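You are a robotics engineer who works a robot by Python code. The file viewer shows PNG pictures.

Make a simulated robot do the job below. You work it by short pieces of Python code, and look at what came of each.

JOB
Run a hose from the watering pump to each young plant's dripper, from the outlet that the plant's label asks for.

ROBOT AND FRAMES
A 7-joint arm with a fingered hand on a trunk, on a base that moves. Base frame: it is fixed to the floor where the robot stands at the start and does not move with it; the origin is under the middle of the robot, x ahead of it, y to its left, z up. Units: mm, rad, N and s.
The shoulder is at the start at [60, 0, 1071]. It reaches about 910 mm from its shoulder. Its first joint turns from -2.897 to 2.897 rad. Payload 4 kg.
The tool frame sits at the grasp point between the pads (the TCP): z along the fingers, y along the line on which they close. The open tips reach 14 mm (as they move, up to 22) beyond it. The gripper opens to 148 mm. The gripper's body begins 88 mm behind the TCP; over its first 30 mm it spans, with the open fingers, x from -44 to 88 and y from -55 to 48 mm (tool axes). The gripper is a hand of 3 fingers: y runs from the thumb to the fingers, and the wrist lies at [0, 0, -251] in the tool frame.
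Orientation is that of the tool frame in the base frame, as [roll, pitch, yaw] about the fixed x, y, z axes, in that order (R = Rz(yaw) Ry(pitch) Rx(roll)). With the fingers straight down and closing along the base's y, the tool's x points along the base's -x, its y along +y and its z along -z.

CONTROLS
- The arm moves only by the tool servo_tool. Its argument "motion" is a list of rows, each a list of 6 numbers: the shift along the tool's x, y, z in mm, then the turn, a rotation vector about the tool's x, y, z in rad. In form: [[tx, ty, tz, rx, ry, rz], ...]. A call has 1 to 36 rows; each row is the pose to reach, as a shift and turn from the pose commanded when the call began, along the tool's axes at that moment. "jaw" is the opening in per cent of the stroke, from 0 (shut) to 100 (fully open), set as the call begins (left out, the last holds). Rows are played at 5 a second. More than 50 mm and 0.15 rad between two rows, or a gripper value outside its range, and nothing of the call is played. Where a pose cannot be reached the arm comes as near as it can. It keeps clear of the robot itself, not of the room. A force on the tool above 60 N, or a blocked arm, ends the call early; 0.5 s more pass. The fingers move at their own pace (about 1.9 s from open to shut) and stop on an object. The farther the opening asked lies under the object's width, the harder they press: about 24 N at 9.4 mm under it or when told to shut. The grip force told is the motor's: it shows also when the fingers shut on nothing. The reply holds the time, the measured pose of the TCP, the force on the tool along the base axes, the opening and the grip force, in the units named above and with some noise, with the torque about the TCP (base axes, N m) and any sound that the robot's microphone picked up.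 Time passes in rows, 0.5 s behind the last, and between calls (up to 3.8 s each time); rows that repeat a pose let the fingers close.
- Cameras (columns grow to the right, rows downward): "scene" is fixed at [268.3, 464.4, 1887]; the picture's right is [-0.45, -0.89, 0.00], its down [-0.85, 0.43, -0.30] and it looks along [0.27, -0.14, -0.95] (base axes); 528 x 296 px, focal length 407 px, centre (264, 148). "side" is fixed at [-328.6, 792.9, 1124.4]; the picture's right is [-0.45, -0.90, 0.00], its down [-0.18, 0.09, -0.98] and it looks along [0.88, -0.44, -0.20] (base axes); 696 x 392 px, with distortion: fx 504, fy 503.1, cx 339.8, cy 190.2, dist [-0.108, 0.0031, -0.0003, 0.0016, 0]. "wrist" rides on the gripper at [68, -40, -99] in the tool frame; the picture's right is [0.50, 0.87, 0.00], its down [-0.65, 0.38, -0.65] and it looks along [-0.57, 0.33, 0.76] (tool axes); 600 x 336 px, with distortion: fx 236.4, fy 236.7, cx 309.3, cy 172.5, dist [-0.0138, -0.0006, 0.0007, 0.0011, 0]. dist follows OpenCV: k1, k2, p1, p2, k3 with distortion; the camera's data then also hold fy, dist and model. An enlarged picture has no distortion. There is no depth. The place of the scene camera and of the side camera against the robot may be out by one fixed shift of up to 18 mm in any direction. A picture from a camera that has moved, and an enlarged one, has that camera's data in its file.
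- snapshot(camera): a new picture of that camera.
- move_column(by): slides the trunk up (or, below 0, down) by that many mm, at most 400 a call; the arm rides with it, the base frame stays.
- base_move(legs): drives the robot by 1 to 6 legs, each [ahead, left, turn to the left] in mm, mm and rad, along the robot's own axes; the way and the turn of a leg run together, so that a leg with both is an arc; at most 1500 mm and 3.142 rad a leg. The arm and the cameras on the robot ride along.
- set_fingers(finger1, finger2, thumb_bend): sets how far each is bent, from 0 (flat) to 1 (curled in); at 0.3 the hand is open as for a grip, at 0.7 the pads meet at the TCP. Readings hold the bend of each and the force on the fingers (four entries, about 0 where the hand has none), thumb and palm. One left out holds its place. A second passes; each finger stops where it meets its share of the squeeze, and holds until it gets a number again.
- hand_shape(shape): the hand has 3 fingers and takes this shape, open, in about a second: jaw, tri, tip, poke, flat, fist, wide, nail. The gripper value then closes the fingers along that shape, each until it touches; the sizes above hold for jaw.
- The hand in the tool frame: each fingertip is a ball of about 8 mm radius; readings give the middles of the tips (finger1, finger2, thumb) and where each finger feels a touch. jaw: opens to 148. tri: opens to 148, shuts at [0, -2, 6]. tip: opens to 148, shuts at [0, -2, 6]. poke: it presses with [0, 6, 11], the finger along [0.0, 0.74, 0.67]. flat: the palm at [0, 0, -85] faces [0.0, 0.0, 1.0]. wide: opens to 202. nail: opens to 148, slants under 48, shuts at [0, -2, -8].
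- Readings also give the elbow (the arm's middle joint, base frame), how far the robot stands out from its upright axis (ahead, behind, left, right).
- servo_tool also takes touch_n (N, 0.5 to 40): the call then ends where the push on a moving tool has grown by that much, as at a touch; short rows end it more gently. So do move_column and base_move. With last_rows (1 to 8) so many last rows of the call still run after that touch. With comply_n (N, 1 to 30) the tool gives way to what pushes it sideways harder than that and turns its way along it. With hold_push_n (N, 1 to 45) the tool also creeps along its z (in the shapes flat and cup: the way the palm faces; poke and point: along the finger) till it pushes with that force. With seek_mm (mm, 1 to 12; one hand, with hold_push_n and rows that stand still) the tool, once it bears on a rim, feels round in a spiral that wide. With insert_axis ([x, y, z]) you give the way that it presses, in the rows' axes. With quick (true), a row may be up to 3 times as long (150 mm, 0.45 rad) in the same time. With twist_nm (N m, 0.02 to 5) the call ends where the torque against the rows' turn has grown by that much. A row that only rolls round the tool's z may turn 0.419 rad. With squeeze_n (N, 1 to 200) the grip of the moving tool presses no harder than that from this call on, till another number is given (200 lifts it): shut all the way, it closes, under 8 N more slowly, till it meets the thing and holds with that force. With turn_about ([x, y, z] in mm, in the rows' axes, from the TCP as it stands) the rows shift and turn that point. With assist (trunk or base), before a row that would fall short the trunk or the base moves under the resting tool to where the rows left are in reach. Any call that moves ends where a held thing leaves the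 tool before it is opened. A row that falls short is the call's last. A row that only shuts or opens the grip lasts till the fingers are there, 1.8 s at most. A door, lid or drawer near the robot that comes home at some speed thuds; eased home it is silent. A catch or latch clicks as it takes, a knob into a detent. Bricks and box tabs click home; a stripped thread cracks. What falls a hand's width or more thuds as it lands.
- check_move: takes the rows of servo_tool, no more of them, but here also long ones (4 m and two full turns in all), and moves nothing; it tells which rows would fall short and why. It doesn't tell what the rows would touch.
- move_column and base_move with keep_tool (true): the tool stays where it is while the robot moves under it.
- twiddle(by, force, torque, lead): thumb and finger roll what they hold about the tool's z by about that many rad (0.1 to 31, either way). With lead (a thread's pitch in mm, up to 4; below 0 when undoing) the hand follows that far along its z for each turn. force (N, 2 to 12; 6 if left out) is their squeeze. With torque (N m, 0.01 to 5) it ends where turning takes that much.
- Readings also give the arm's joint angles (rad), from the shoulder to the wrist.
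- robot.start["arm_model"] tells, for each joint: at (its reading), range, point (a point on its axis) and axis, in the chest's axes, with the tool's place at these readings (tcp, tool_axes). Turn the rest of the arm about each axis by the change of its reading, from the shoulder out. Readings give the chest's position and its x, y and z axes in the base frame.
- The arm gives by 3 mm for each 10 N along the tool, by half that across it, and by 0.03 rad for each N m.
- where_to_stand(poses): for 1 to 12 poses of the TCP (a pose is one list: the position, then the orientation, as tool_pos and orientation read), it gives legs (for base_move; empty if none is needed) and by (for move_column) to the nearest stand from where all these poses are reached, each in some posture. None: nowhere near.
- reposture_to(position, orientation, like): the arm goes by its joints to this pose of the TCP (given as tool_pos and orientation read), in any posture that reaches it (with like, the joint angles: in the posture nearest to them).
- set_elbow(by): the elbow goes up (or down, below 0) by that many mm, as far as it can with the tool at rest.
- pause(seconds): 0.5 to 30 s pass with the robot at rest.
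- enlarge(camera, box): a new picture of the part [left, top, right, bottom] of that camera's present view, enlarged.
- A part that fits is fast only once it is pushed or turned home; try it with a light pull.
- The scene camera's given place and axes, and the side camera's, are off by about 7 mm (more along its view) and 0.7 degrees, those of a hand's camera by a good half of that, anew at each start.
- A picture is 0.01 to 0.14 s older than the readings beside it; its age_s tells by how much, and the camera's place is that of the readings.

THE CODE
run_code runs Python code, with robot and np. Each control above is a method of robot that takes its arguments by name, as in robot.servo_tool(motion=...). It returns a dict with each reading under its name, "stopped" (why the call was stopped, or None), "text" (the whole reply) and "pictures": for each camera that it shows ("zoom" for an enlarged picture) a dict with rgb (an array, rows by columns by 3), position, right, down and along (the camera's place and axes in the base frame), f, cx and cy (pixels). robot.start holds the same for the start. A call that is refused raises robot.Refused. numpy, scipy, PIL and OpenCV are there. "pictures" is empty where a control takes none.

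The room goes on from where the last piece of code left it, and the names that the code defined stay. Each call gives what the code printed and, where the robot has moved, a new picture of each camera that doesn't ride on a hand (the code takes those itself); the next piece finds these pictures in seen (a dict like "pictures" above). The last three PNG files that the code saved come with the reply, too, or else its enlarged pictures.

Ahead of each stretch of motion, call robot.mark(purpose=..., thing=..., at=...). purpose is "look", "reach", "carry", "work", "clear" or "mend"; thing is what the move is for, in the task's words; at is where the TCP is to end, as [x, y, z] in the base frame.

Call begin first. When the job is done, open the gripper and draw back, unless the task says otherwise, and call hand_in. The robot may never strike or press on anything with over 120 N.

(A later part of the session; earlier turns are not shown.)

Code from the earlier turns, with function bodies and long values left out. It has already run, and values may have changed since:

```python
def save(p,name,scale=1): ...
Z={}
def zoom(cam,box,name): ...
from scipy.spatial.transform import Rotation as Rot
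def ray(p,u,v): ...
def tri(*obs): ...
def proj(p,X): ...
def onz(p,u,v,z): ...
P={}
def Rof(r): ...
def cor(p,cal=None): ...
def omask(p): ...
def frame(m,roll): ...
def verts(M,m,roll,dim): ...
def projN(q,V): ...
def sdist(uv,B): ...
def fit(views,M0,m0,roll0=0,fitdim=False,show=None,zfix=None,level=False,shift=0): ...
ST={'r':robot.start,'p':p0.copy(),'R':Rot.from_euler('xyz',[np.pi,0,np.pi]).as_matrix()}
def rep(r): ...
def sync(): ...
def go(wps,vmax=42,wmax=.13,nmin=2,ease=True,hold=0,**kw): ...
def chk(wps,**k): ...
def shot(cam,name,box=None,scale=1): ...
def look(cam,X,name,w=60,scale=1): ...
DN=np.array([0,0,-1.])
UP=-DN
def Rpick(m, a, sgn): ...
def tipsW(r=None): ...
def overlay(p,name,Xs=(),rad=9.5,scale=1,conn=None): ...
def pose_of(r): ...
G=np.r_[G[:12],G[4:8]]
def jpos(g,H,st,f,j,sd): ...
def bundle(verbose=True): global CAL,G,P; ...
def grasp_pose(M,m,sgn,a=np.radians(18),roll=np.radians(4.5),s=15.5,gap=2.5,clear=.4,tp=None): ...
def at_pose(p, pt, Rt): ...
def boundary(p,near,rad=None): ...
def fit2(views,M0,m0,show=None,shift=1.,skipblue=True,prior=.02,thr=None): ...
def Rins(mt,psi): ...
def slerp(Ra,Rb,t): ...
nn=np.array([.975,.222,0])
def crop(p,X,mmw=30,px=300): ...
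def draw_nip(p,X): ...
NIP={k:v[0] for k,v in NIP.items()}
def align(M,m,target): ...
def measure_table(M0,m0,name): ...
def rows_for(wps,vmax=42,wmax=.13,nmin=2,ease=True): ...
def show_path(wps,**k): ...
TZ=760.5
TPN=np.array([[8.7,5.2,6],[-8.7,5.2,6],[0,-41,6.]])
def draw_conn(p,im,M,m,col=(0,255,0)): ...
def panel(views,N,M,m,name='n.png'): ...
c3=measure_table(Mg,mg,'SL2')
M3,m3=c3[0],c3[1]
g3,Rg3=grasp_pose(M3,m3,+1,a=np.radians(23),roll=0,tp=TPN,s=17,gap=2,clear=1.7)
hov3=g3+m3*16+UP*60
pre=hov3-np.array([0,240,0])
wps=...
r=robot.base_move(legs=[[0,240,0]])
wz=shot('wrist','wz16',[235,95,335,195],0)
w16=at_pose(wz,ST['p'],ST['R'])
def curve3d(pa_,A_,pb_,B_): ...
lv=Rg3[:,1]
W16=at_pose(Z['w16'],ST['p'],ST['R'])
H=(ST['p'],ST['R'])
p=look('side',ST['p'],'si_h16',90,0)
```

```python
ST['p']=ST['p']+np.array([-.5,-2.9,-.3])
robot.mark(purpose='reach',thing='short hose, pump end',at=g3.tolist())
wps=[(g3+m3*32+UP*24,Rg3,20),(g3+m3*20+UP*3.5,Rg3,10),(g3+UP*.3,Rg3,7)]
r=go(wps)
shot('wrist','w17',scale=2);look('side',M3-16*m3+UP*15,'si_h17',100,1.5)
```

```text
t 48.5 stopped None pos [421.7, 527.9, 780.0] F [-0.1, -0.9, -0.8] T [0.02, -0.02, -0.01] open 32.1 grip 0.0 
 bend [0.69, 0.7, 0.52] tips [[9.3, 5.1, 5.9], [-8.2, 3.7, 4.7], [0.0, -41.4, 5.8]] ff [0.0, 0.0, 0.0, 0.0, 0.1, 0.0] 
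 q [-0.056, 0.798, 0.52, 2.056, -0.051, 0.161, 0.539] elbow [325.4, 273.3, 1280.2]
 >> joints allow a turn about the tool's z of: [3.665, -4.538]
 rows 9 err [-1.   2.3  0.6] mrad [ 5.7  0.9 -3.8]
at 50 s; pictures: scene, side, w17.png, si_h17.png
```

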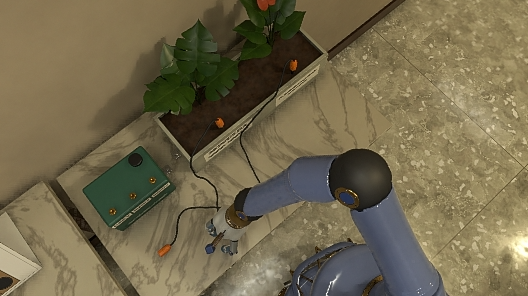

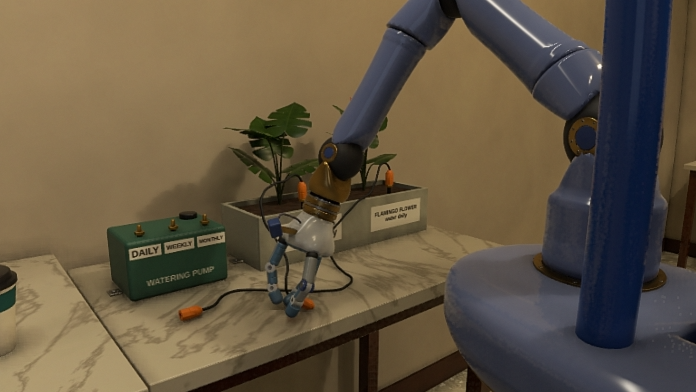

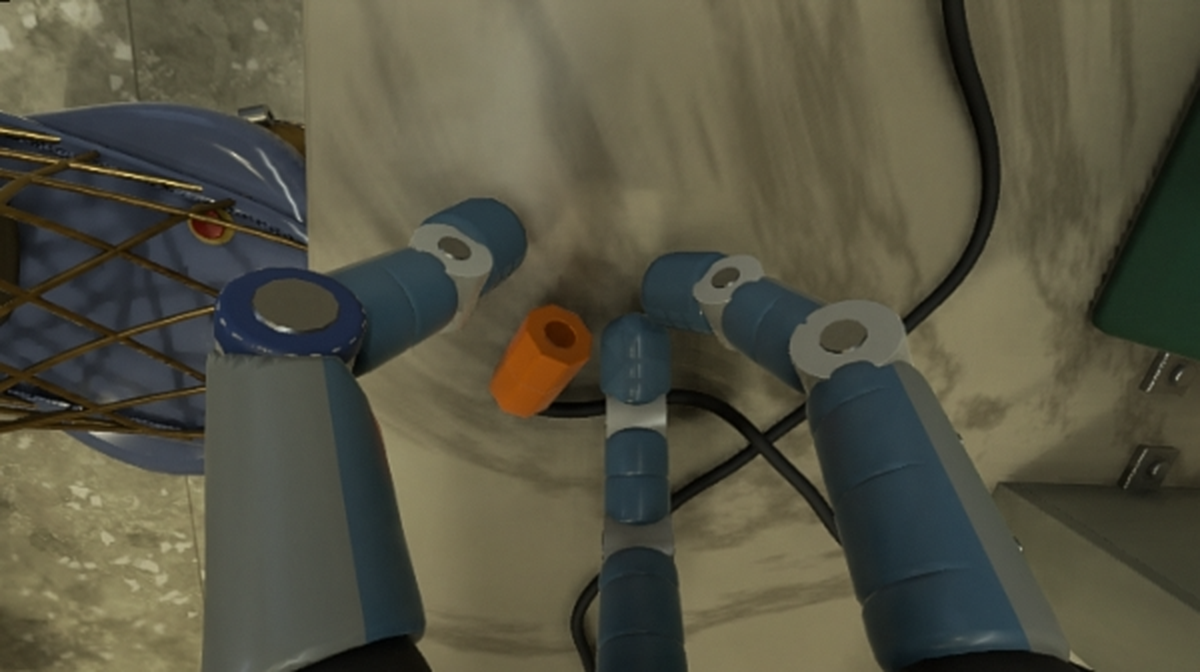

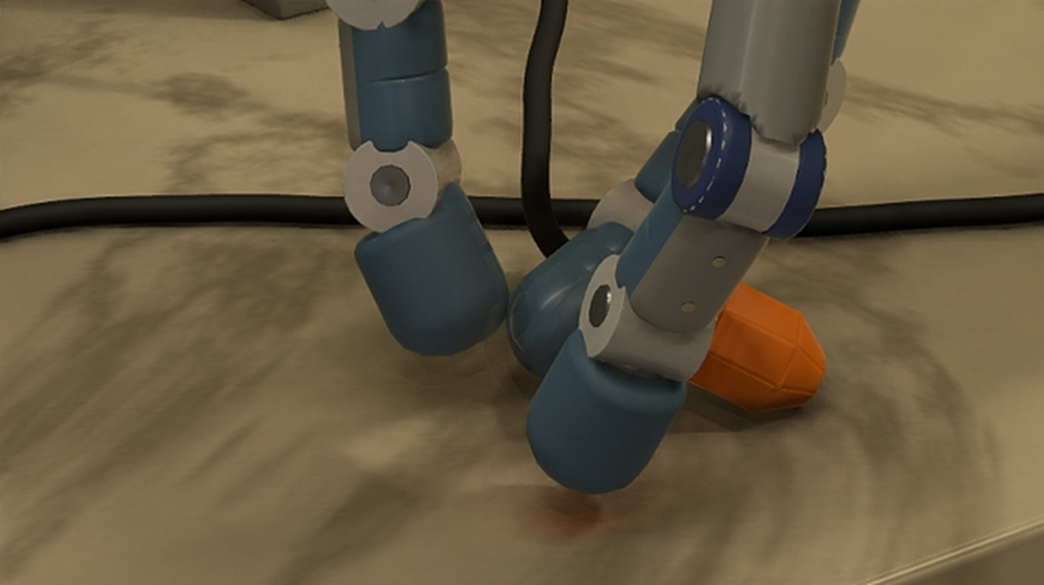

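```python
wz=shot('wrist','wz17',[225,135,365,225],1.5);w17=at_pose(wz,ST['p'],ST['R']);W17=at_pose(Z['w17'],ST['p'],ST['R'])
Tg=tri((cor(W17),515/2,408/2),(cor(Z['si_h17']),815/1.5,380/1.5));print(Tg)
Mg=onz(cor(W17),559/2,333/2,778);mg=(Mg-Tg[0])/np.linalg.norm(Mg-Tg[0]);print(Mg,mg)
a=look('side',Tg[0]+[0,10,5],'si_h17b',60,0);b=look('scene',Tg[0]+[20,10,5],'sc_h17b',70,1.5)
c=fit2([w17,a],Mg,mg,show='f1.png',shift=.7)
```

```text
(array([401.3, 484.2, 762.3]), [1.2, 1.2])
[402.8 517.  778. ] [0.  0.9 0.4]
mouth [411.8 511.8 780.1] axis [0.286, 0.813, 0.506] roll -25 cost 13.81 shifts [-0.2 -0.6  0.  -1.2]
 in tool: mouth [-13.3  -9.6  -6.3] axis [0.967, 0.213, -0.139]
at 54 s; pictures: wz17.png, sc_h17b.png, f1.png
```

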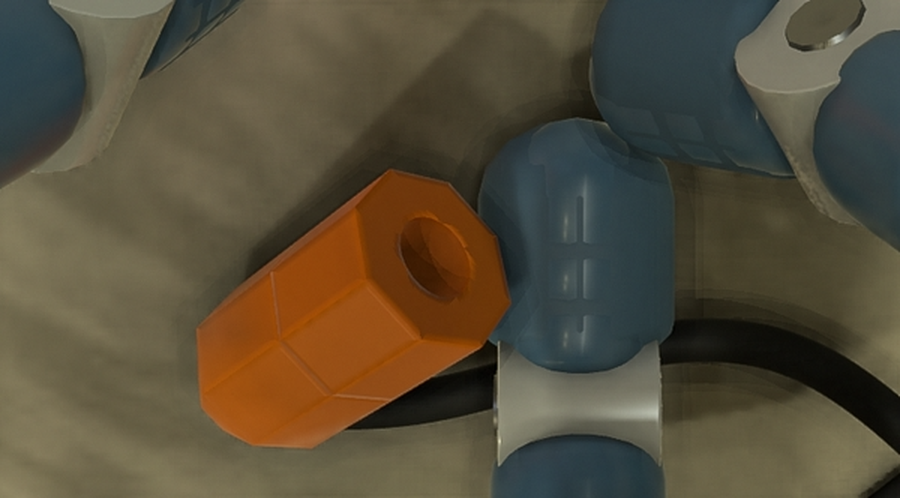

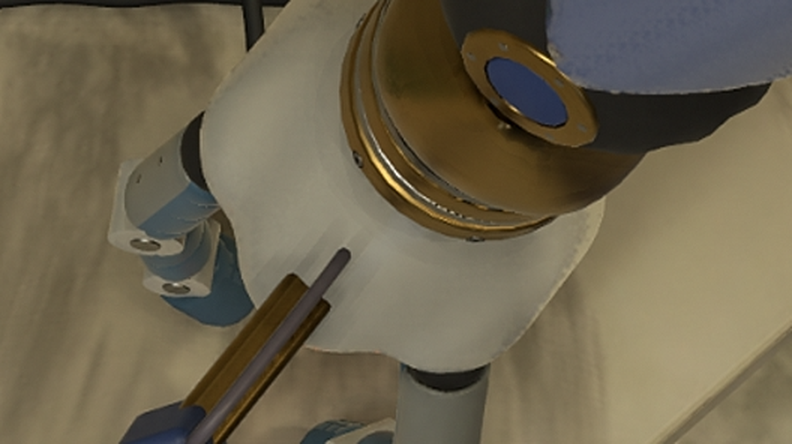

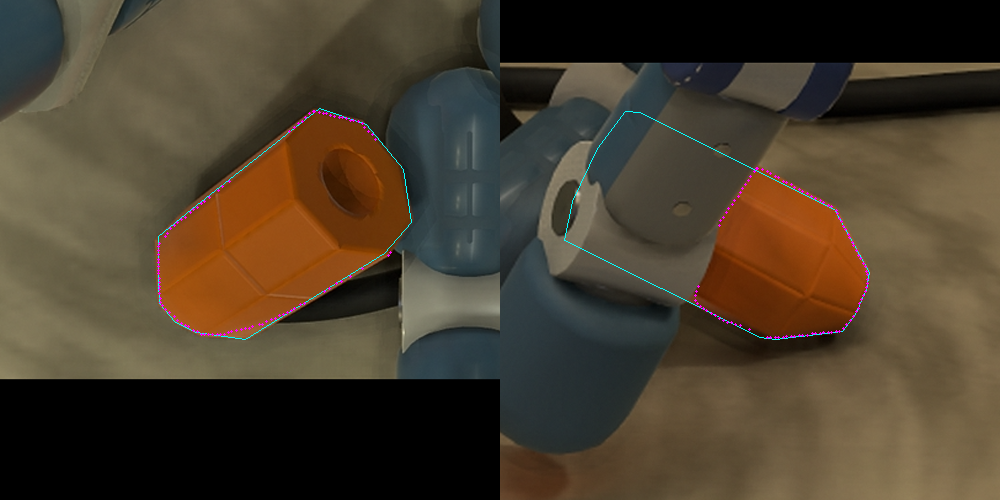

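```python
tgt=ST['p']+m3*24+UP*7+Rg3[:,1]*2
robot.mark(purpose='mend',thing='short hose, pump end',at=tgt.tolist())
r=go([(tgt,Rg3)],vmax=7)
shot('wrist','w18',scale=2);look('side',np.array([410,505,785]),'si_h18',110,1.5)
```

```text
t 55.1 stopped None pos [425.8, 553.1, 788.4] F [0.4, 1.4, 1.9] T [-0.02, 0.02, -0.01] open 32.1 grip 0.1 
 bend [0.69, 0.7, 0.52] tips [[9.3, 5.1, 5.9], [-8.2, 3.7, 4.7], [0.0, -41.4, 5.8]] ff [0.0, 0.1, 0.0, 0.1, 0.1, 0.0] 
 q [-0.126, 0.794, 0.503, 2.0, -0.031, 0.197, 0.574] elbow [320.4, 292.2, 1281.0]
 >> joints allow a turn about the tool's z of: [3.491, -4.538]
 rows 4 err [-1.1  3.8  1.9] mrad [1.9 3.2 1. ]
at 55 s; pictures: scene, side, w18.png, si_h18.png
```

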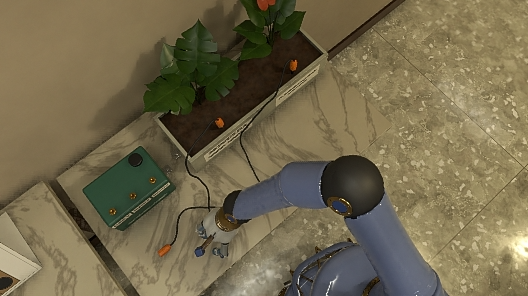

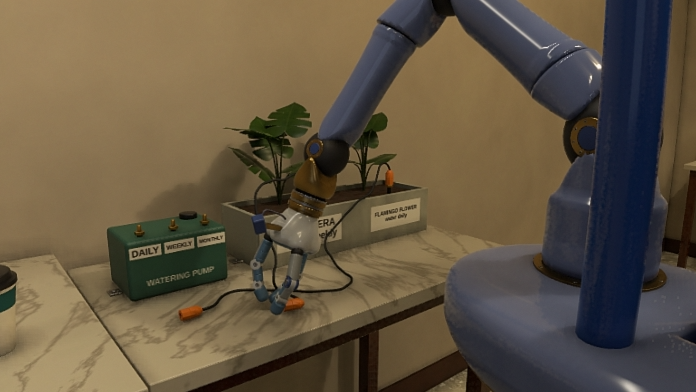

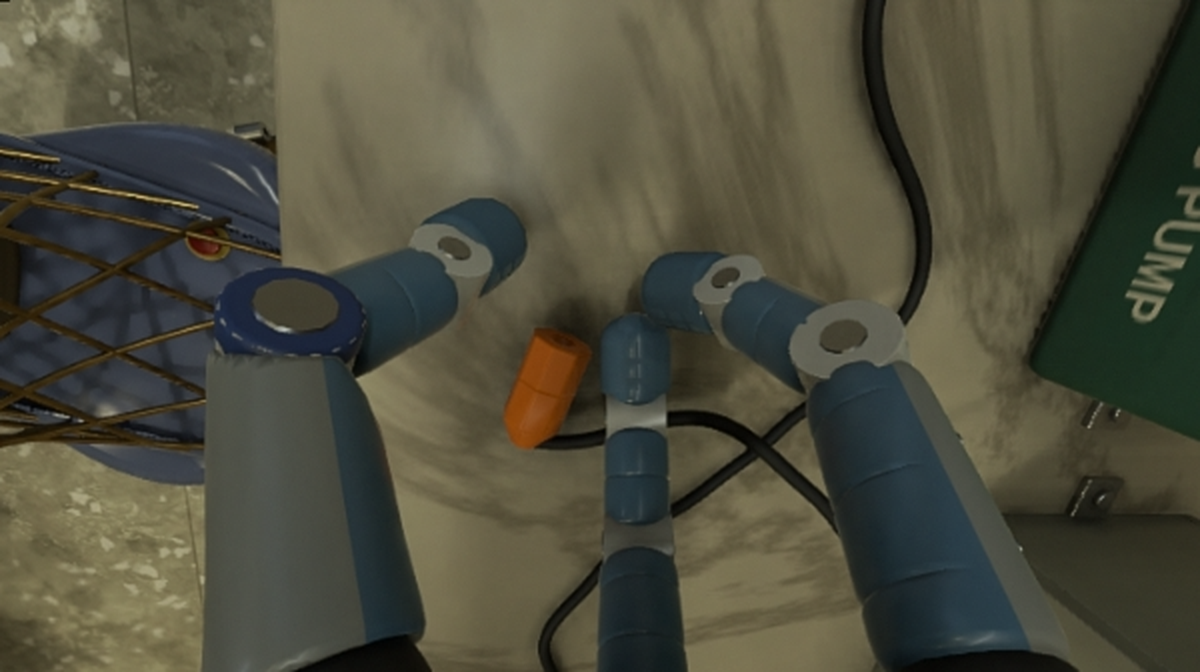

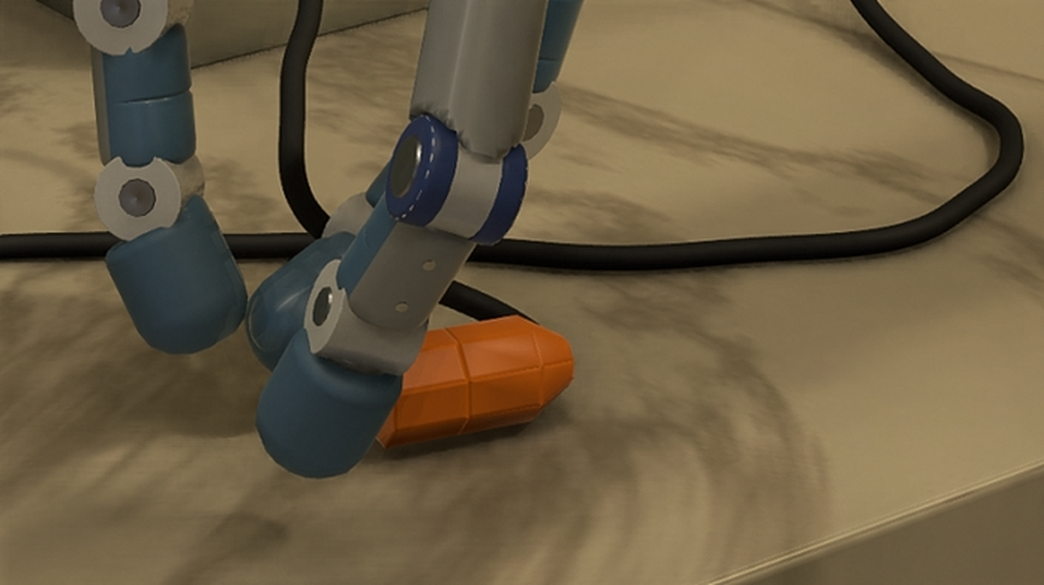

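```python
W18=at_pose(shot('wrist','w18',scale=2),ST['p'],ST['R']);wz=shot('wrist','wz18',[235,140,355,235],0);w18=at_pose(wz,ST['p'],ST['R'])
a=look('side',np.array([410,515,775]),'si_h18b',70,1.5)
Mg=onz(cor(W18),564/2,342/2,769.6);Tg=onz(cor(W18),522/2,441/2,769.6);mg=(Mg-Tg)/np.linalg.norm(Mg-Tg);print(Mg,Tg)
c4=fit2([w18,a],Mg,mg,show='f1.png',shift=.5);print(np.degrees(np.arctan2(c4[1][1],c4[1][0])))
for uv in [(545,442),(575,441),(603,436),(670,420),(700,418),(740,430),(790,470)]:
    print([onz(cor(W18),uv[0]/2,uv[1]/2,z)[:2] for z in(765,775,790)])
for X,e in curve3d(W18,np.array([(575,441),(603,436),(670,420),(700,418),(740,430),(790,470)])/2,Z['si_h18'],np.array([(560,340),(520,316),(480,305),(440,290),(370,262),(320,232),(297,200),(290,150),(292,90),(303,40),(312,0)])/1.5): print(X,e)
```

```text
[412.1 534.1 769.6] [411.3 499.  769.6]
mouth [411.9 533.2 769.5] axis [-0.013, 0.999, 0.035] roll 9 cost 2.60 shifts [ 0.  -0.9  0.2 -0.4]
 in tool: mouth [-22.7 -13.4   8.9] axis [0.929, -0.102, 0.356]
90.75669886517451
[array([419.5, 498.1]), array([416.9, 503.7]), array([413.2, 512.1])]
[array([428.8, 501.2]), array([425.6, 506.6]), array([420.8, 514.7])]
[array([437.2, 505.7]), array([433.4, 510.7]), array([427.6, 518.3])]
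[array([457.1, 518. ]), array([451.8, 522.1]), array([443.9, 528.4])]
[array([467.2, 521.9]), array([461.2, 525.7]), array([452.1, 531.5])]
[array([483.9, 521.9]), array([476.6, 525.8]), array([465.8, 531.5])]
[array([512. , 512.3]), array([502.7, 516.9]), array([488.8, 523.7])]
[425.3 507.3 776.1] [0.0, 0.0]
[432.8 511.5 776.6] [0.0, 0.0]
[448.3 524.9 781.7] [0.0, 0.0]
[454.5 530.  786.1] [0.0, 0.0]
[470.7 527.9 783.1] [0.9, 0.9]
[513.9 511.3 763. ] [0.0, 0.0]
at 55 s; pictures: w18.png, si_h18b.png, f1.png
```

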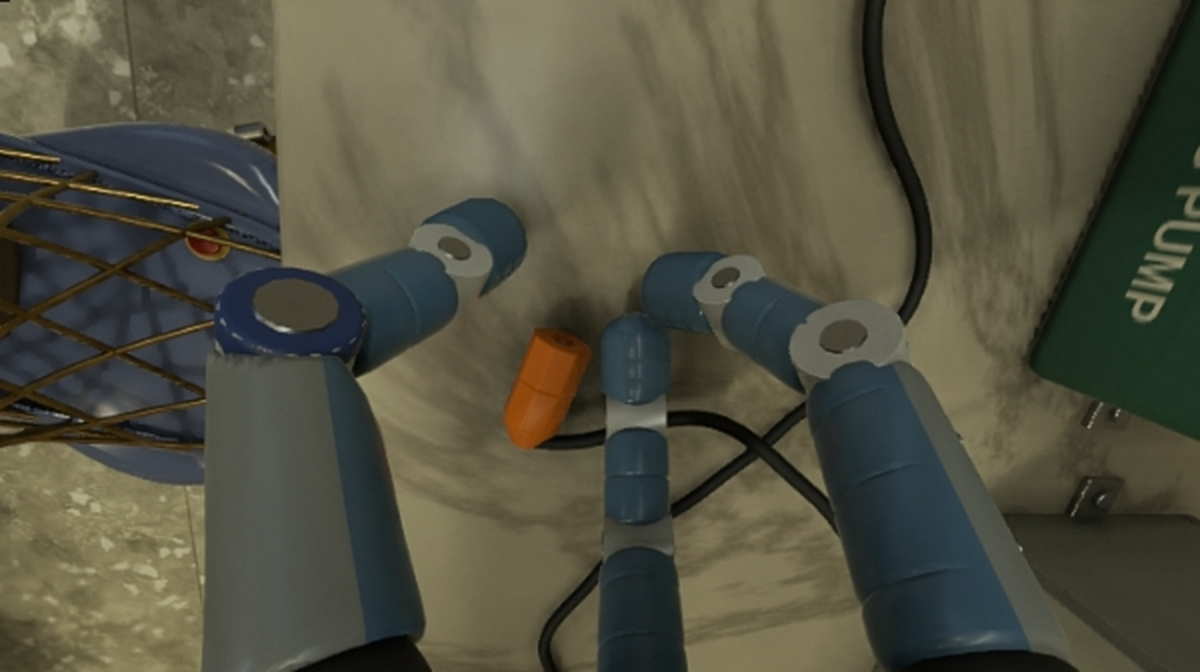

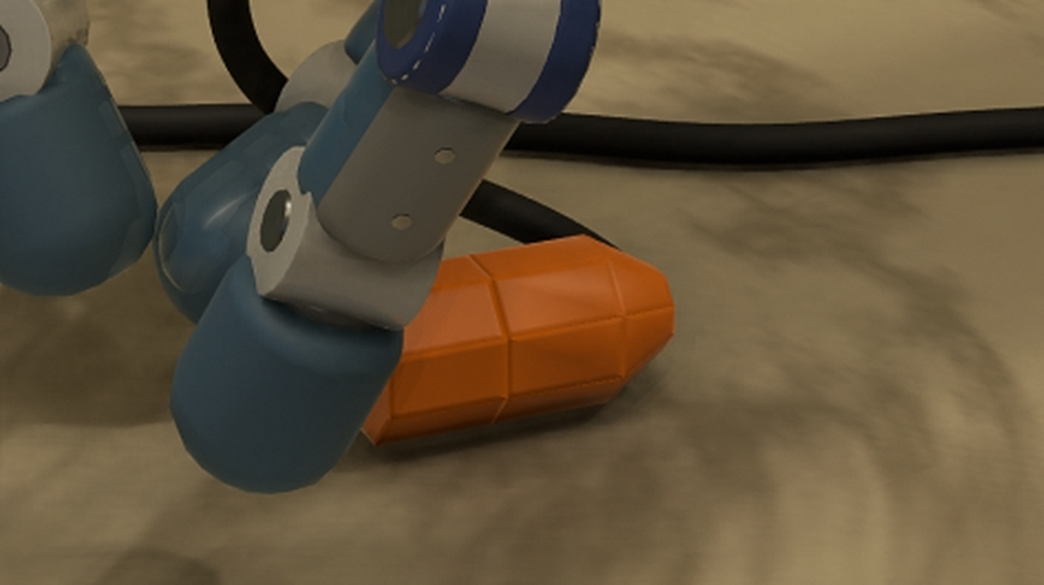

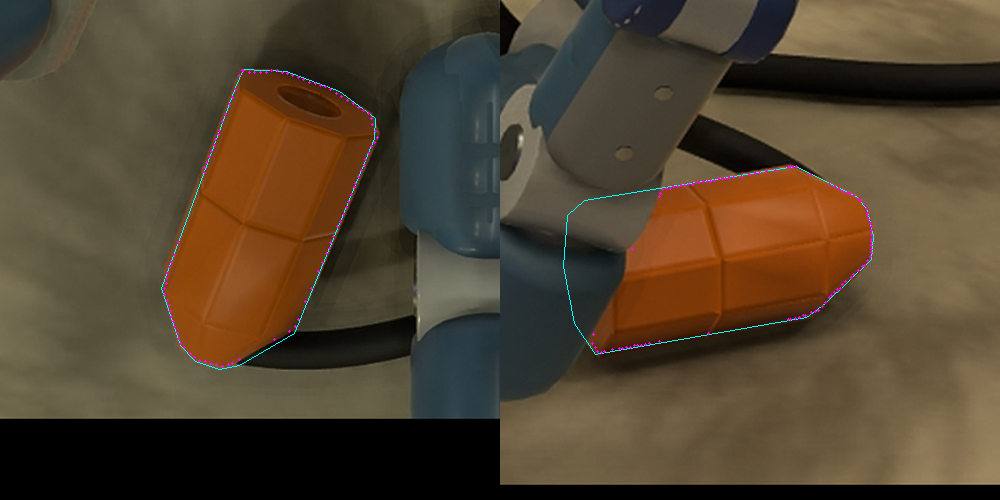

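```python
def yawv(d): return np.array([np.cos(np.radians(d)),np.sin(np.radians(d)),0])
def RP(yaw,a): return Rpick(yawv(yaw),np.radians(a),+1)
pp=np.array([442,556,800.])
wps=[(ST['p']+np.array([2,12,20]),RP(92,12),12),(np.array([432,562,808]),RP(140,5)),(pp,RP(185,5))]
chk(wps,wmax=.14)
robot.mark(purpose='mend',thing='short hose, pump end',at=pp.tolist())
r=robot.set_fingers(thumb_bend=.42);rep(r)
r=go(wps,wmax=.14)
shot('wrist','w19',scale=2);look('side',np.array([420,525,790]),'si_h19',130,1.5);look('scene',np.array([420,525,790]),'sc_h19',100,2)
```

```text
15 every row is in reach
fingertips at the last pose, as now bent (base frame): [[431.0, 564.0, 796.0], [448.0, 564.0, 795.0], [444.0, 519.0, 795.0]]
t 56.0 stopped None pos [425.9, 553.1, 788.4] F [-0.5, -0.8, -0.1] T [0.0, -0.01, -0.01] open 49.4 grip 0.1 
 bend [0.69, 0.7, 0.43] tips [[9.3, 5.1, 5.9], [-8.2, 3.7, 4.7], [0.1, -59.3, 5.6]] ff [0.1, 0.0, 0.1, 0.0, 0.1, 0.0] 
 q [-0.126, 0.794, 0.503, 2.0, -0.031, 0.197, 0.574] elbow [320.4, 292.2, 1281.0]
 >> mean force: [-0.08, -0.1, 0.47]
t 59.3 stopped None pos [440.9, 558.9, 800.2] F [0.2, 0.2, 0.6] T [0.0, -0.04, 0.04] open 49.4 grip 0.1 
 bend [0.69, 0.7, 0.43] tips [[9.3, 5.1, 5.9], [-8.2, 3.7, 4.7], [0.1, -59.3, 5.6]] ff [0.0, 0.0, 0.0, 0.0, 0.0, 0.0] 
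 q [-0.244, 0.939, 0.63, 1.592, -0.585, 0.89, -0.576] elbow [335.3, 332.8, 1242.3]
 >> joints allow a turn about the tool's z of: [4.712, -2.793]
 rows 15 err [-1.1  2.9  0.2] mrad [-0.9  3.7 -0.6]
at 59 s; pictures: scene, side, w19.png, si_h19.png, sc_h19.png
```

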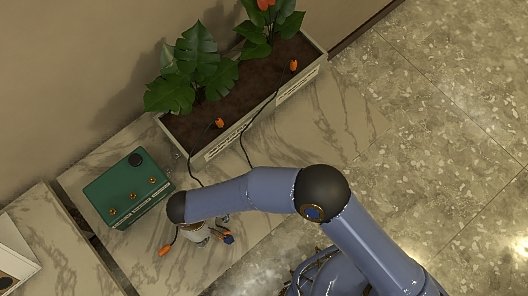

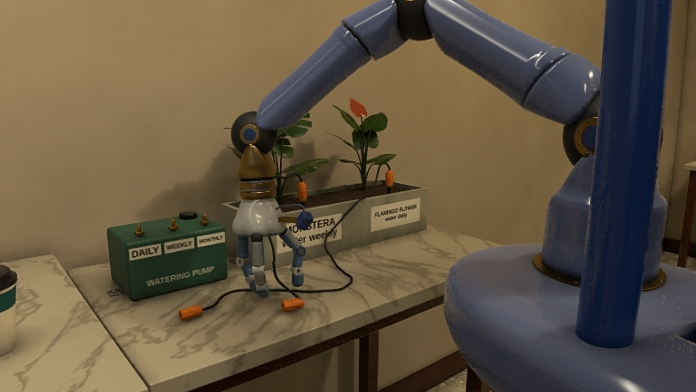

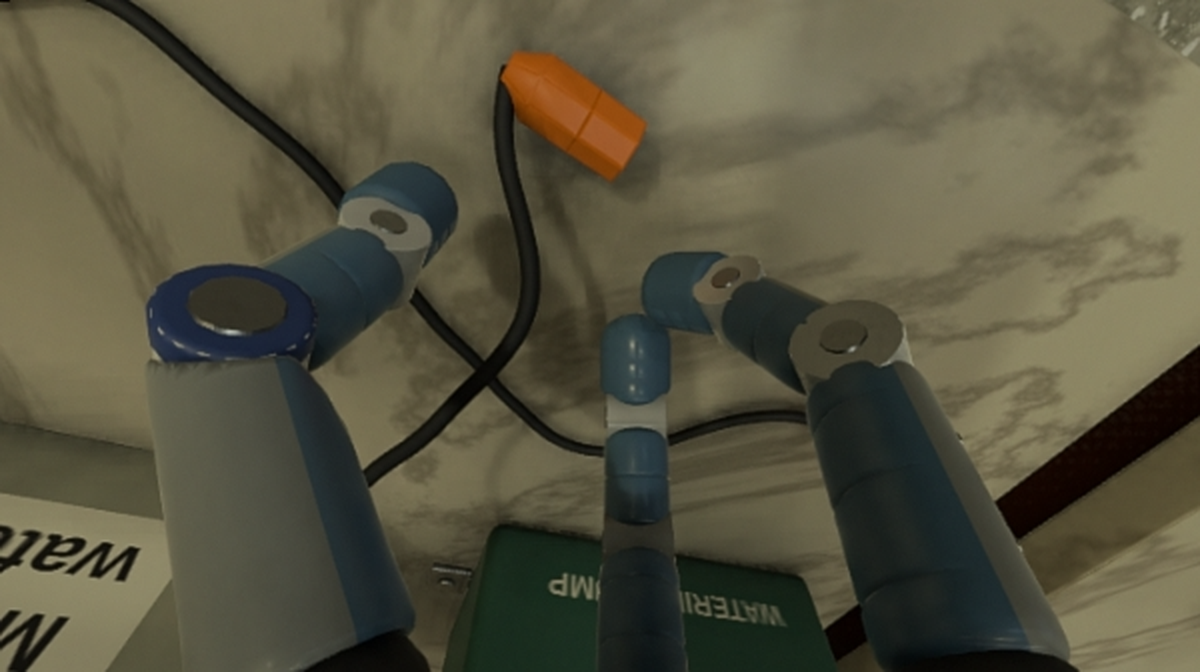

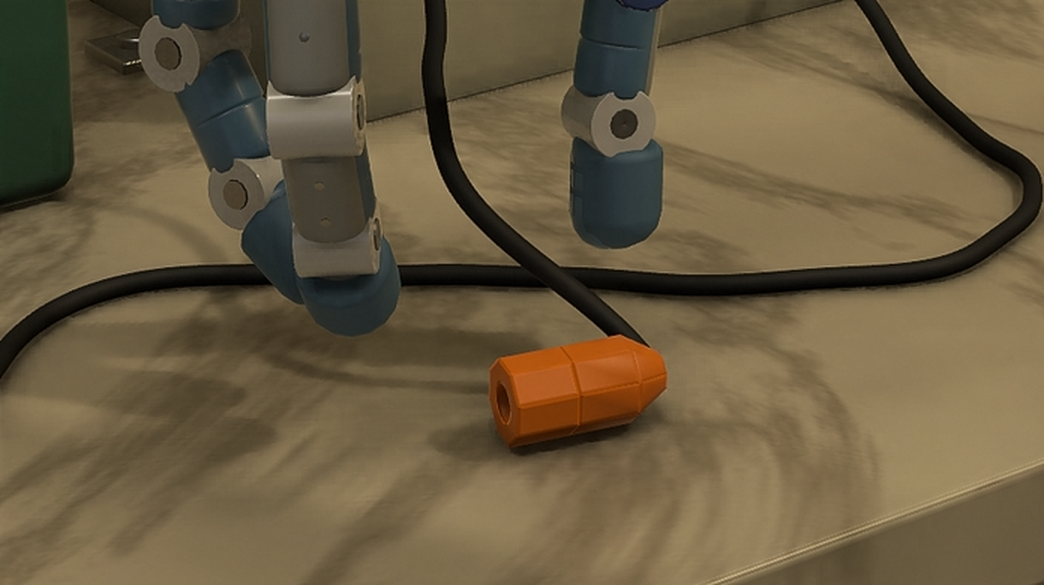

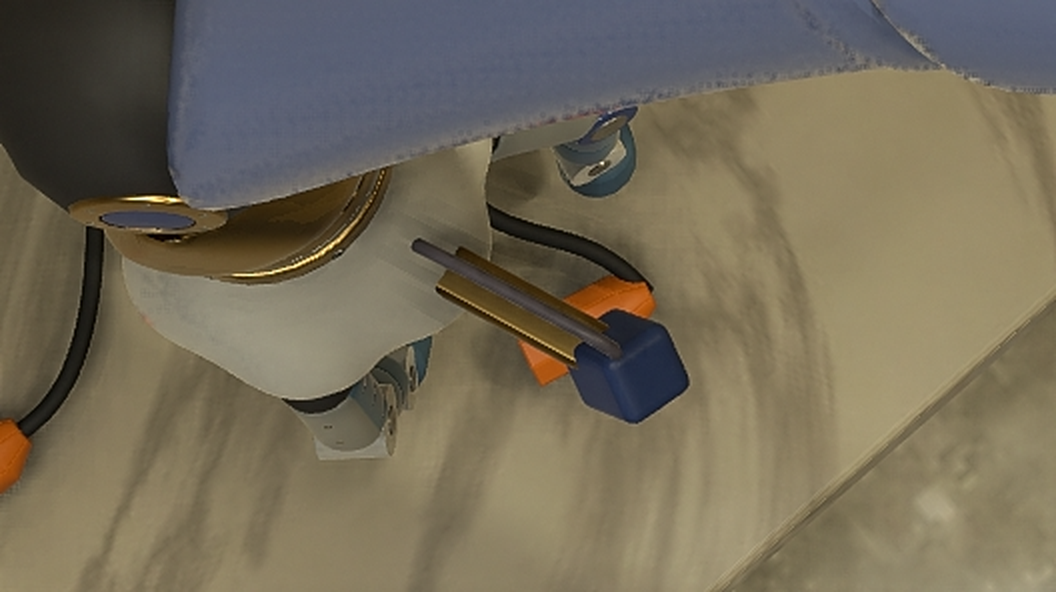

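```python
W19=at_pose(Z['w19'],ST['p'],ST['R'])
Mg=onz(cor(W19),630/2,152/2,769.6);Tg=onz(cor(W19),507/2,70/2,769.6);mg=(Mg-Tg)/np.linalg.norm(Mg-Tg);print(Mg,Tg)
c4=fit2([Z['si_h19'],Z['sc_h19'],W19],Mg,mg,show='f1.png',shift=1);print(np.degrees(np.arctan2(c4[1][1],c4[1][0])),c4[0]-36*c4[1])
for X,e in curve3d(W19,np.array([(502,130),(512,190),(527,250),(527,310),(500,360),(450,410),(375,472)])/2,Z['si_h19'],np.array([(655,352),(620,325),(570,287),(520,250),(480,215),(450,175),(437,120),(433,60),(436,0)])/1.5): print(X,e)
```

```text
[412.8 533.1 769.6] [414.1 497.1 769.6]
mouth [413.1 532.5 768.1] axis [-0.013, 1.0, 0.022] roll 7 cost 5.65 shifts [-0.  -0.4  0.3  3.6 -0.2  0.3]
 in tool: mouth [ 27.9 -20.9  34.5] axis [-0.072, 0.997, -0.029]
90.74444000327891 [413.6 496.5 767.3]
[425.2 502.5 776.4] [0.1, 0.1]
[434.3 511.4 784.2] [0.1, 0.1]
[442.3 521.  792.9] [0.0, 0.0]
[452.3 527.7 801.7] [0.0, 0.0]
[464.5 527.6 808.9] [0.1, 0.1]
[481.7 523.1 814.1] [0.1, 0.1]
[506.2 514.6 820.7] [0.0, 0.0]
at 59 s; pictures: f1.png
```

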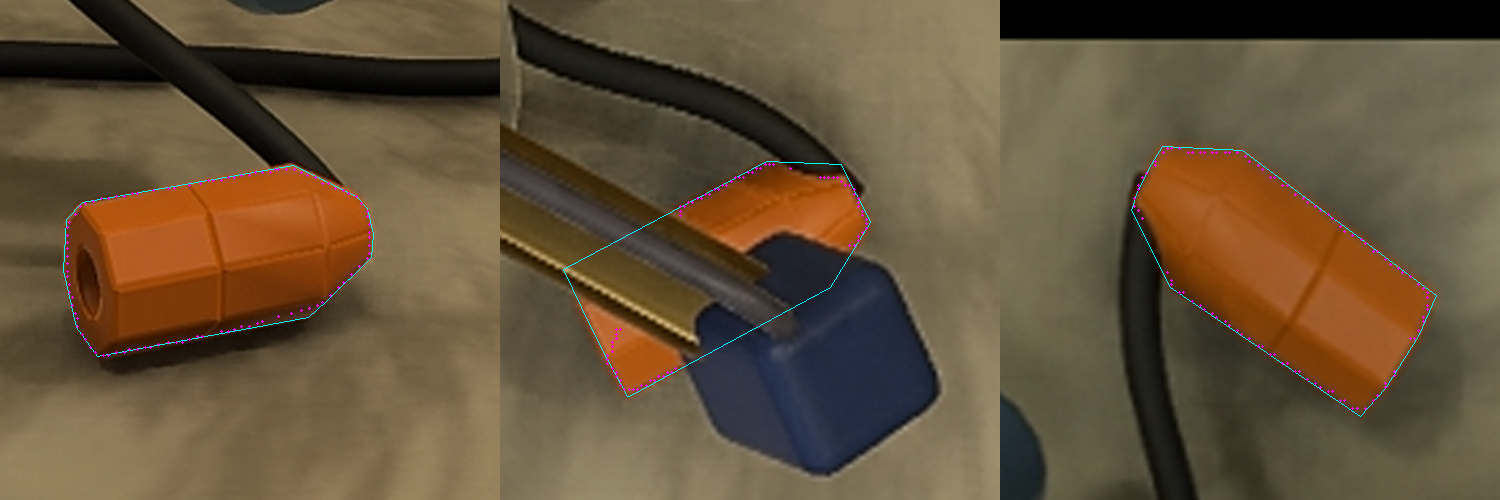

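```python
T_=np.array([413,497,0.]);Rp=RP(185,5);f1=Rp@np.array([9,5.2,6.])
def push(th,rad=29,l=18,z=777.3):
    q=T_+rad*yawv(th)+l*yawv(th-90)-f1;q[2]=z;return q
st=push(91,l=22)
wps=[(st+np.array([0,20,5]),Rp,12),(st,Rp,9)]+[(push(t),Rp,7) for t in(105,125,145,165,178)]
robot.mark(purpose='mend',thing='short hose, pump end',at=wps[-1][0].tolist())
r=go(wps)
shot('wrist','w20',scale=2);look('side',np.array([405,505,790]),'si_h20',130,1.5);look('scene',np.array([405,505,790]),'sc_h20',100,2)
```

```text
t 62.4 stopped None pos [392.1, 514.7, 778.0] F [-0.2, -0.9, -0.1] T [-0.02, 0.0, 0.01] open 49.6 grip 0.1 
 bend [0.69, 0.7, 0.43] tips [[8.2, 4.7, 6.3], [-8.2, 3.7, 4.7], [0.1, -59.3, 5.6]] ff [0.0, 0.0, 0.0, 0.0, 0.1, 0.0] 
 q [-0.206, 0.852, 0.586, 1.871, -0.627, 0.691, -0.506] elbow [321.8, 316.1, 1265.9]
 >> joints allow a turn about the tool's z of: [4.887, -2.793]
 rows 14 err [-2.5  3.1  0.7] mrad [3.5 1.1 4. ]
at 62 s; pictures: scene, side, w20.png, si_h20.png, sc_h20.png
```

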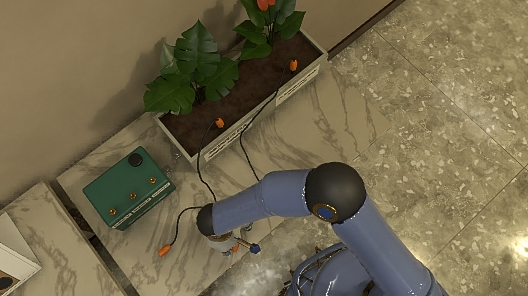

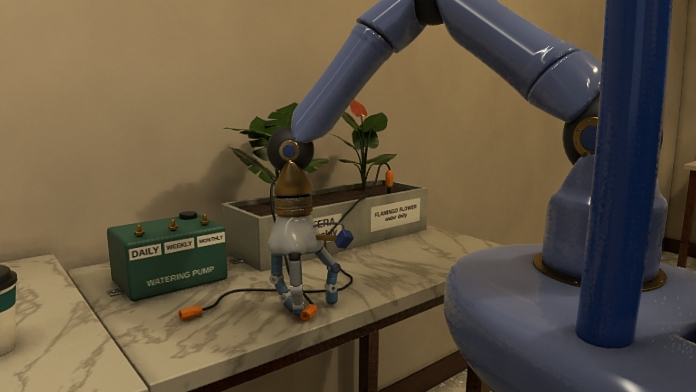

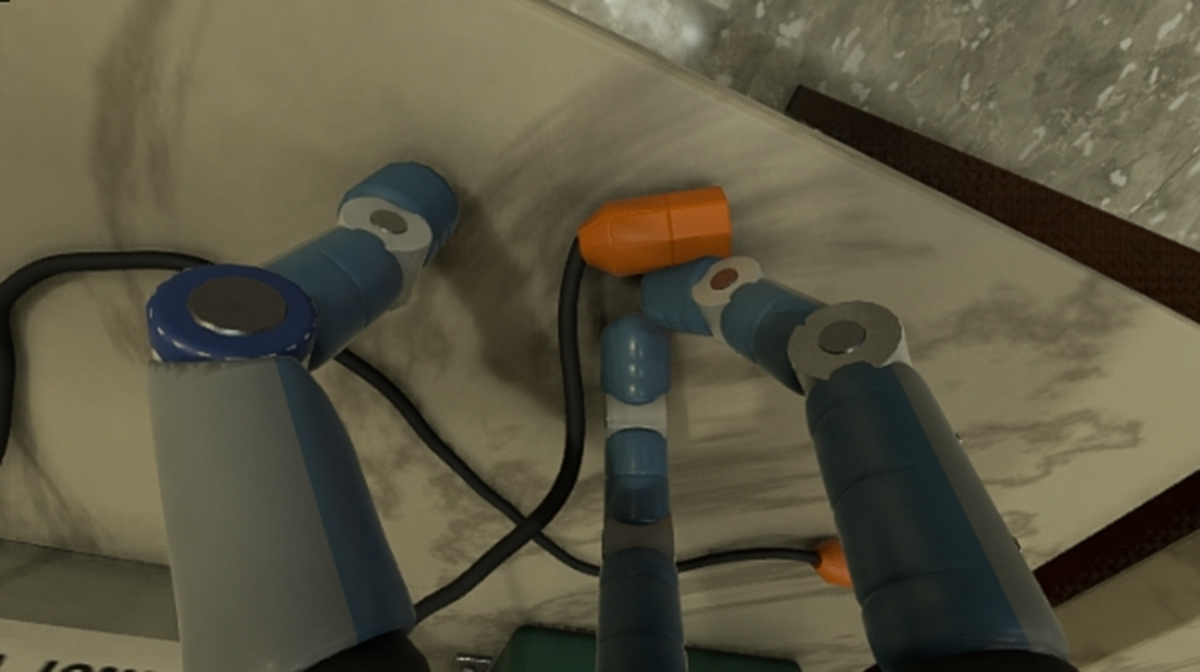

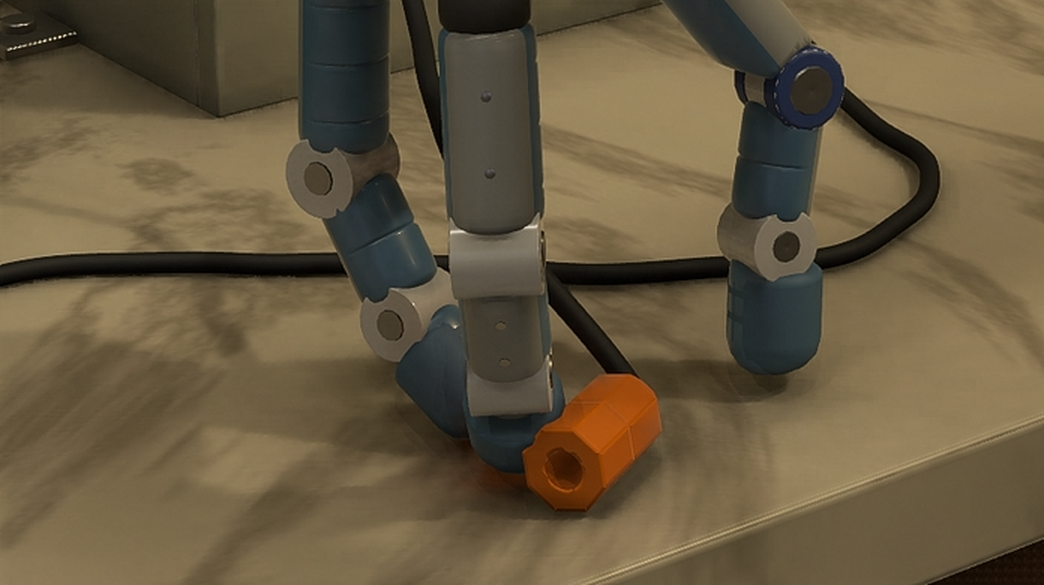

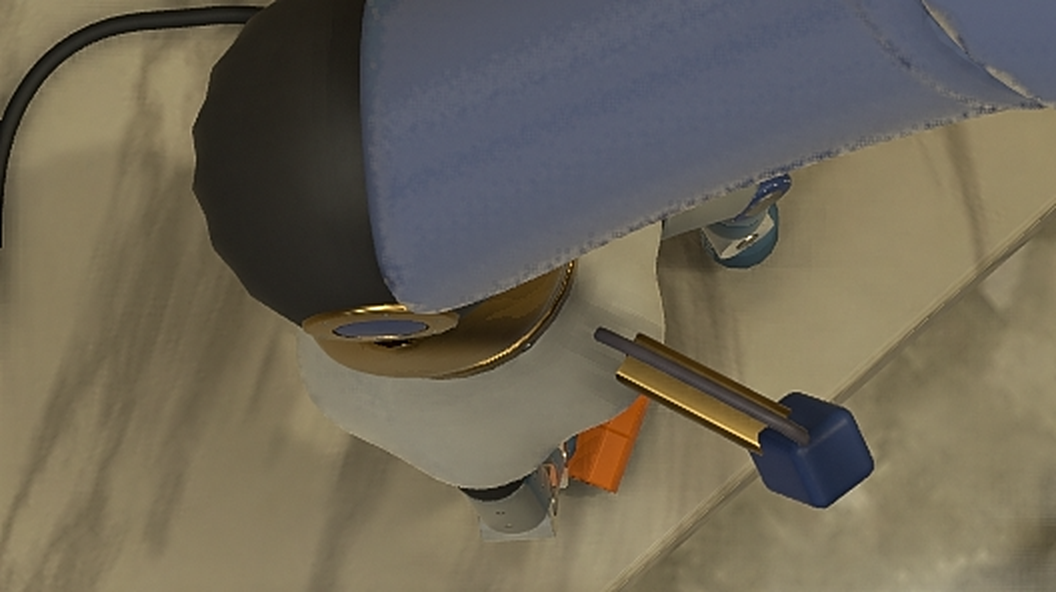

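```python
W20=at_pose(shot('wrist','w20',scale=2),ST['p'],ST['R']);a=look('side',np.array([385,505,780]),'si_h20b',80,0);b=look('scene',np.array([385,505,780]),'sc_h20b',50,0)
Mg=onz(cor(W20),728/2,222/2,769.6);Tg=onz(cor(W20),580/2,243/2,769.6);mg=(Mg-Tg)/np.linalg.norm(Mg-Tg);print(Mg,Tg)
c5=fit2([a,b,W20],Mg,mg,show='f1.png',shift=1);M5,m5=c5[:2];print(np.degrees(np.arctan2(m5[1],m5[0])),M5-36*m5,'edge dist',M5@nn-P['table_corner']@nn)
l5=np.cross(DN,m5)
for X,e in curve3d(W20,np.array([(571,285),(568,340),(574,400),(572,465),(545,515),(490,562),(420,612)])/2,Z['si_h20'],np.array([(640,398),(620,370),(590,330),(555,290),(500,240),(460,195),(437,145),(425,80),(413,0)])/1.5): print(X,e,'s %.1f l %.1f h %.1f'%((M5-X)@m5,(X-M5)@l5,X[2]-TZ))
print(ST['p']+np.array(ST['r']['fingertips'])@ST['R'].T)
```

```text
[361.2 513.9 769.6] [386.1 486.8 769.6]
mouth [362.7 514.5 767.2] axis [-0.672, 0.741, -0.001] roll 5 cost 26.11 shifts [-0.4 -1.3  0.9  2.1 -0.6 -0.1]
 in tool: mouth [30.4  5.6 12.8] axis [0.602, 0.797, 0.054]
132.20072298804874 [386.9 487.9 767.3] edge dist 25.903875426396496
[395.1 489.8 774.4] [0.1, 0.1] s 40.0 l 7.4 h 13.9
[404.4 495.2 783.3] [0.0, 0.0] s 42.4 l 17.9 h 22.8
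[413.4 502.9 792.5] [0.0, 0.0] s 42.7 l 29.7 h 32.0
[425.2 510.  801.7] [0.1, 0.1] s 45.4 l 43.2 h 41.2
[438.9 510.6 807.7] [0.0, 0.0] s 54.1 l 53.8 h 47.2
[459.2 505.9 811.9] [0.0, 0.0] s 71.2 l 65.7 h 51.4
[485.9 498.2 815.9] [0.1, 0.1] s 94.9 l 80.3 h 55.4
[[385.5 515.6 771.7]
 [402.  516.  771.9]
 [399.1 452.5 771.7]]
at 62 s; pictures: w20.png, f1.png
```

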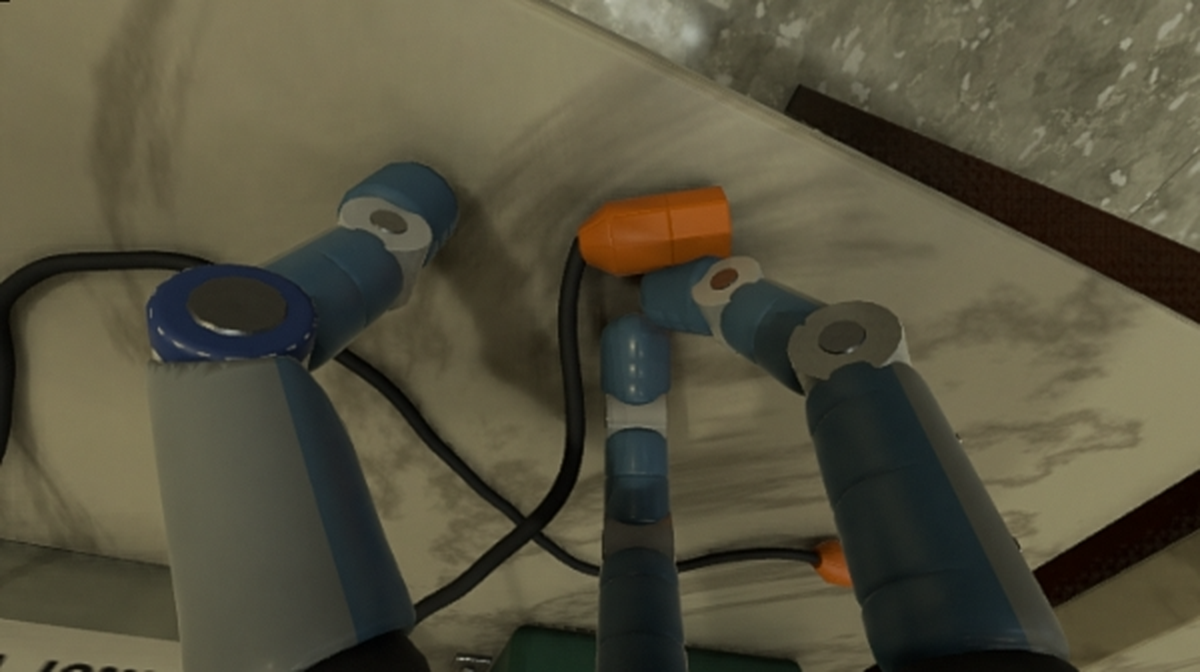

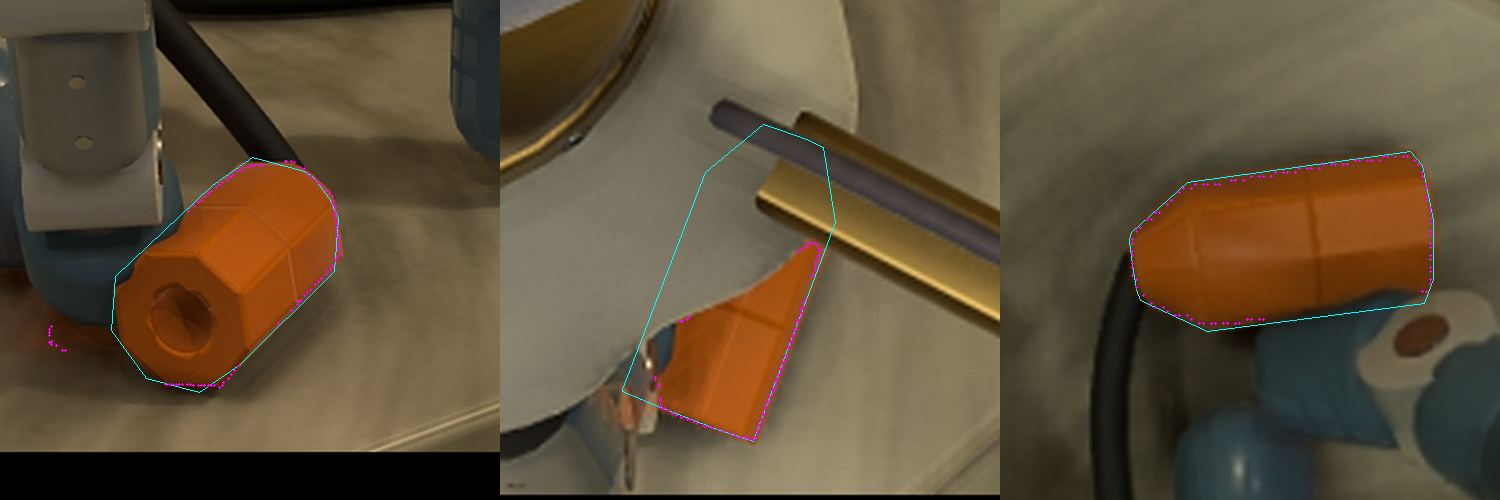

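```python
def rel(ps):
    return [[float(a) for a in list(ST['R'].T@(np.array(p)-ST['p']))+list(Rot.from_matrix(ST['R'].T@R).as_rotvec())] for p,R in ps]
g5,Rg5=grasp_pose(M5,m5,-1,a=np.radians(24),roll=0,tp=TPN,s=17.5,gap=3,clear=1.7);print(g5)
hv=g5+UP*55
seq=[(ST['p']+[3,4,40],RP(195,5)),(np.array([380,505,832]),RP(250,-5)),(hv,Rg5),(g5,Rg5),(g5+UP*30,Rg5)]
for psi in(0,15,30):
    Ri=Rins([-.92,0,.39],np.radians(psi));pe=NIP['weekly']+UP*10-Ri@np.array([-16,-7,16.5])
    s2=seq+[(g5+(pe-g5)*t+UP*(70*np.sin(np.pi*t)),slerp(Rg5,Ri,t)) for t in(.2,.4,.6,.8,1)]+[(pe-UP*30,Ri)]
    o=robot.check_move(motion=rel(s2));print(psi,o['text'],[k for k in o if k not in('text',)])
```

```text
[365.2 489.8 779.2]
0 every row is in reach
fingertips at the last pose, as now bent (base frame): [[592.0, 667.0, 898.0], [585.0, 668.0, 883.0], [589.0, 731.0, 891.0]] ['stopped', 'every row is in reach', 'fingertips at the last pose, as now bent (base frame)', 'pictures']
15 every row is in reach
fingertips at the last pose, as now bent (base frame): [[595.0, 667.0, 898.0], [588.0, 666.0, 883.0], [575.0, 728.0, 891.0]] ['stopped', 'every row is in reach', 'fingertips at the last pose, as now bent (base frame)', 'pictures']
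30 every row is in reach
fingertips at the last pose, as now bent (base frame): [[598.0, 668.0, 898.0], [591.0, 666.0, 883.0], [563.0, 722.0, 891.0]] ['stopped', 'every row is in reach', 'fingertips at the last pose, as now bent (base frame)', 'pictures']
at 62 s; pictures: scene, side
```

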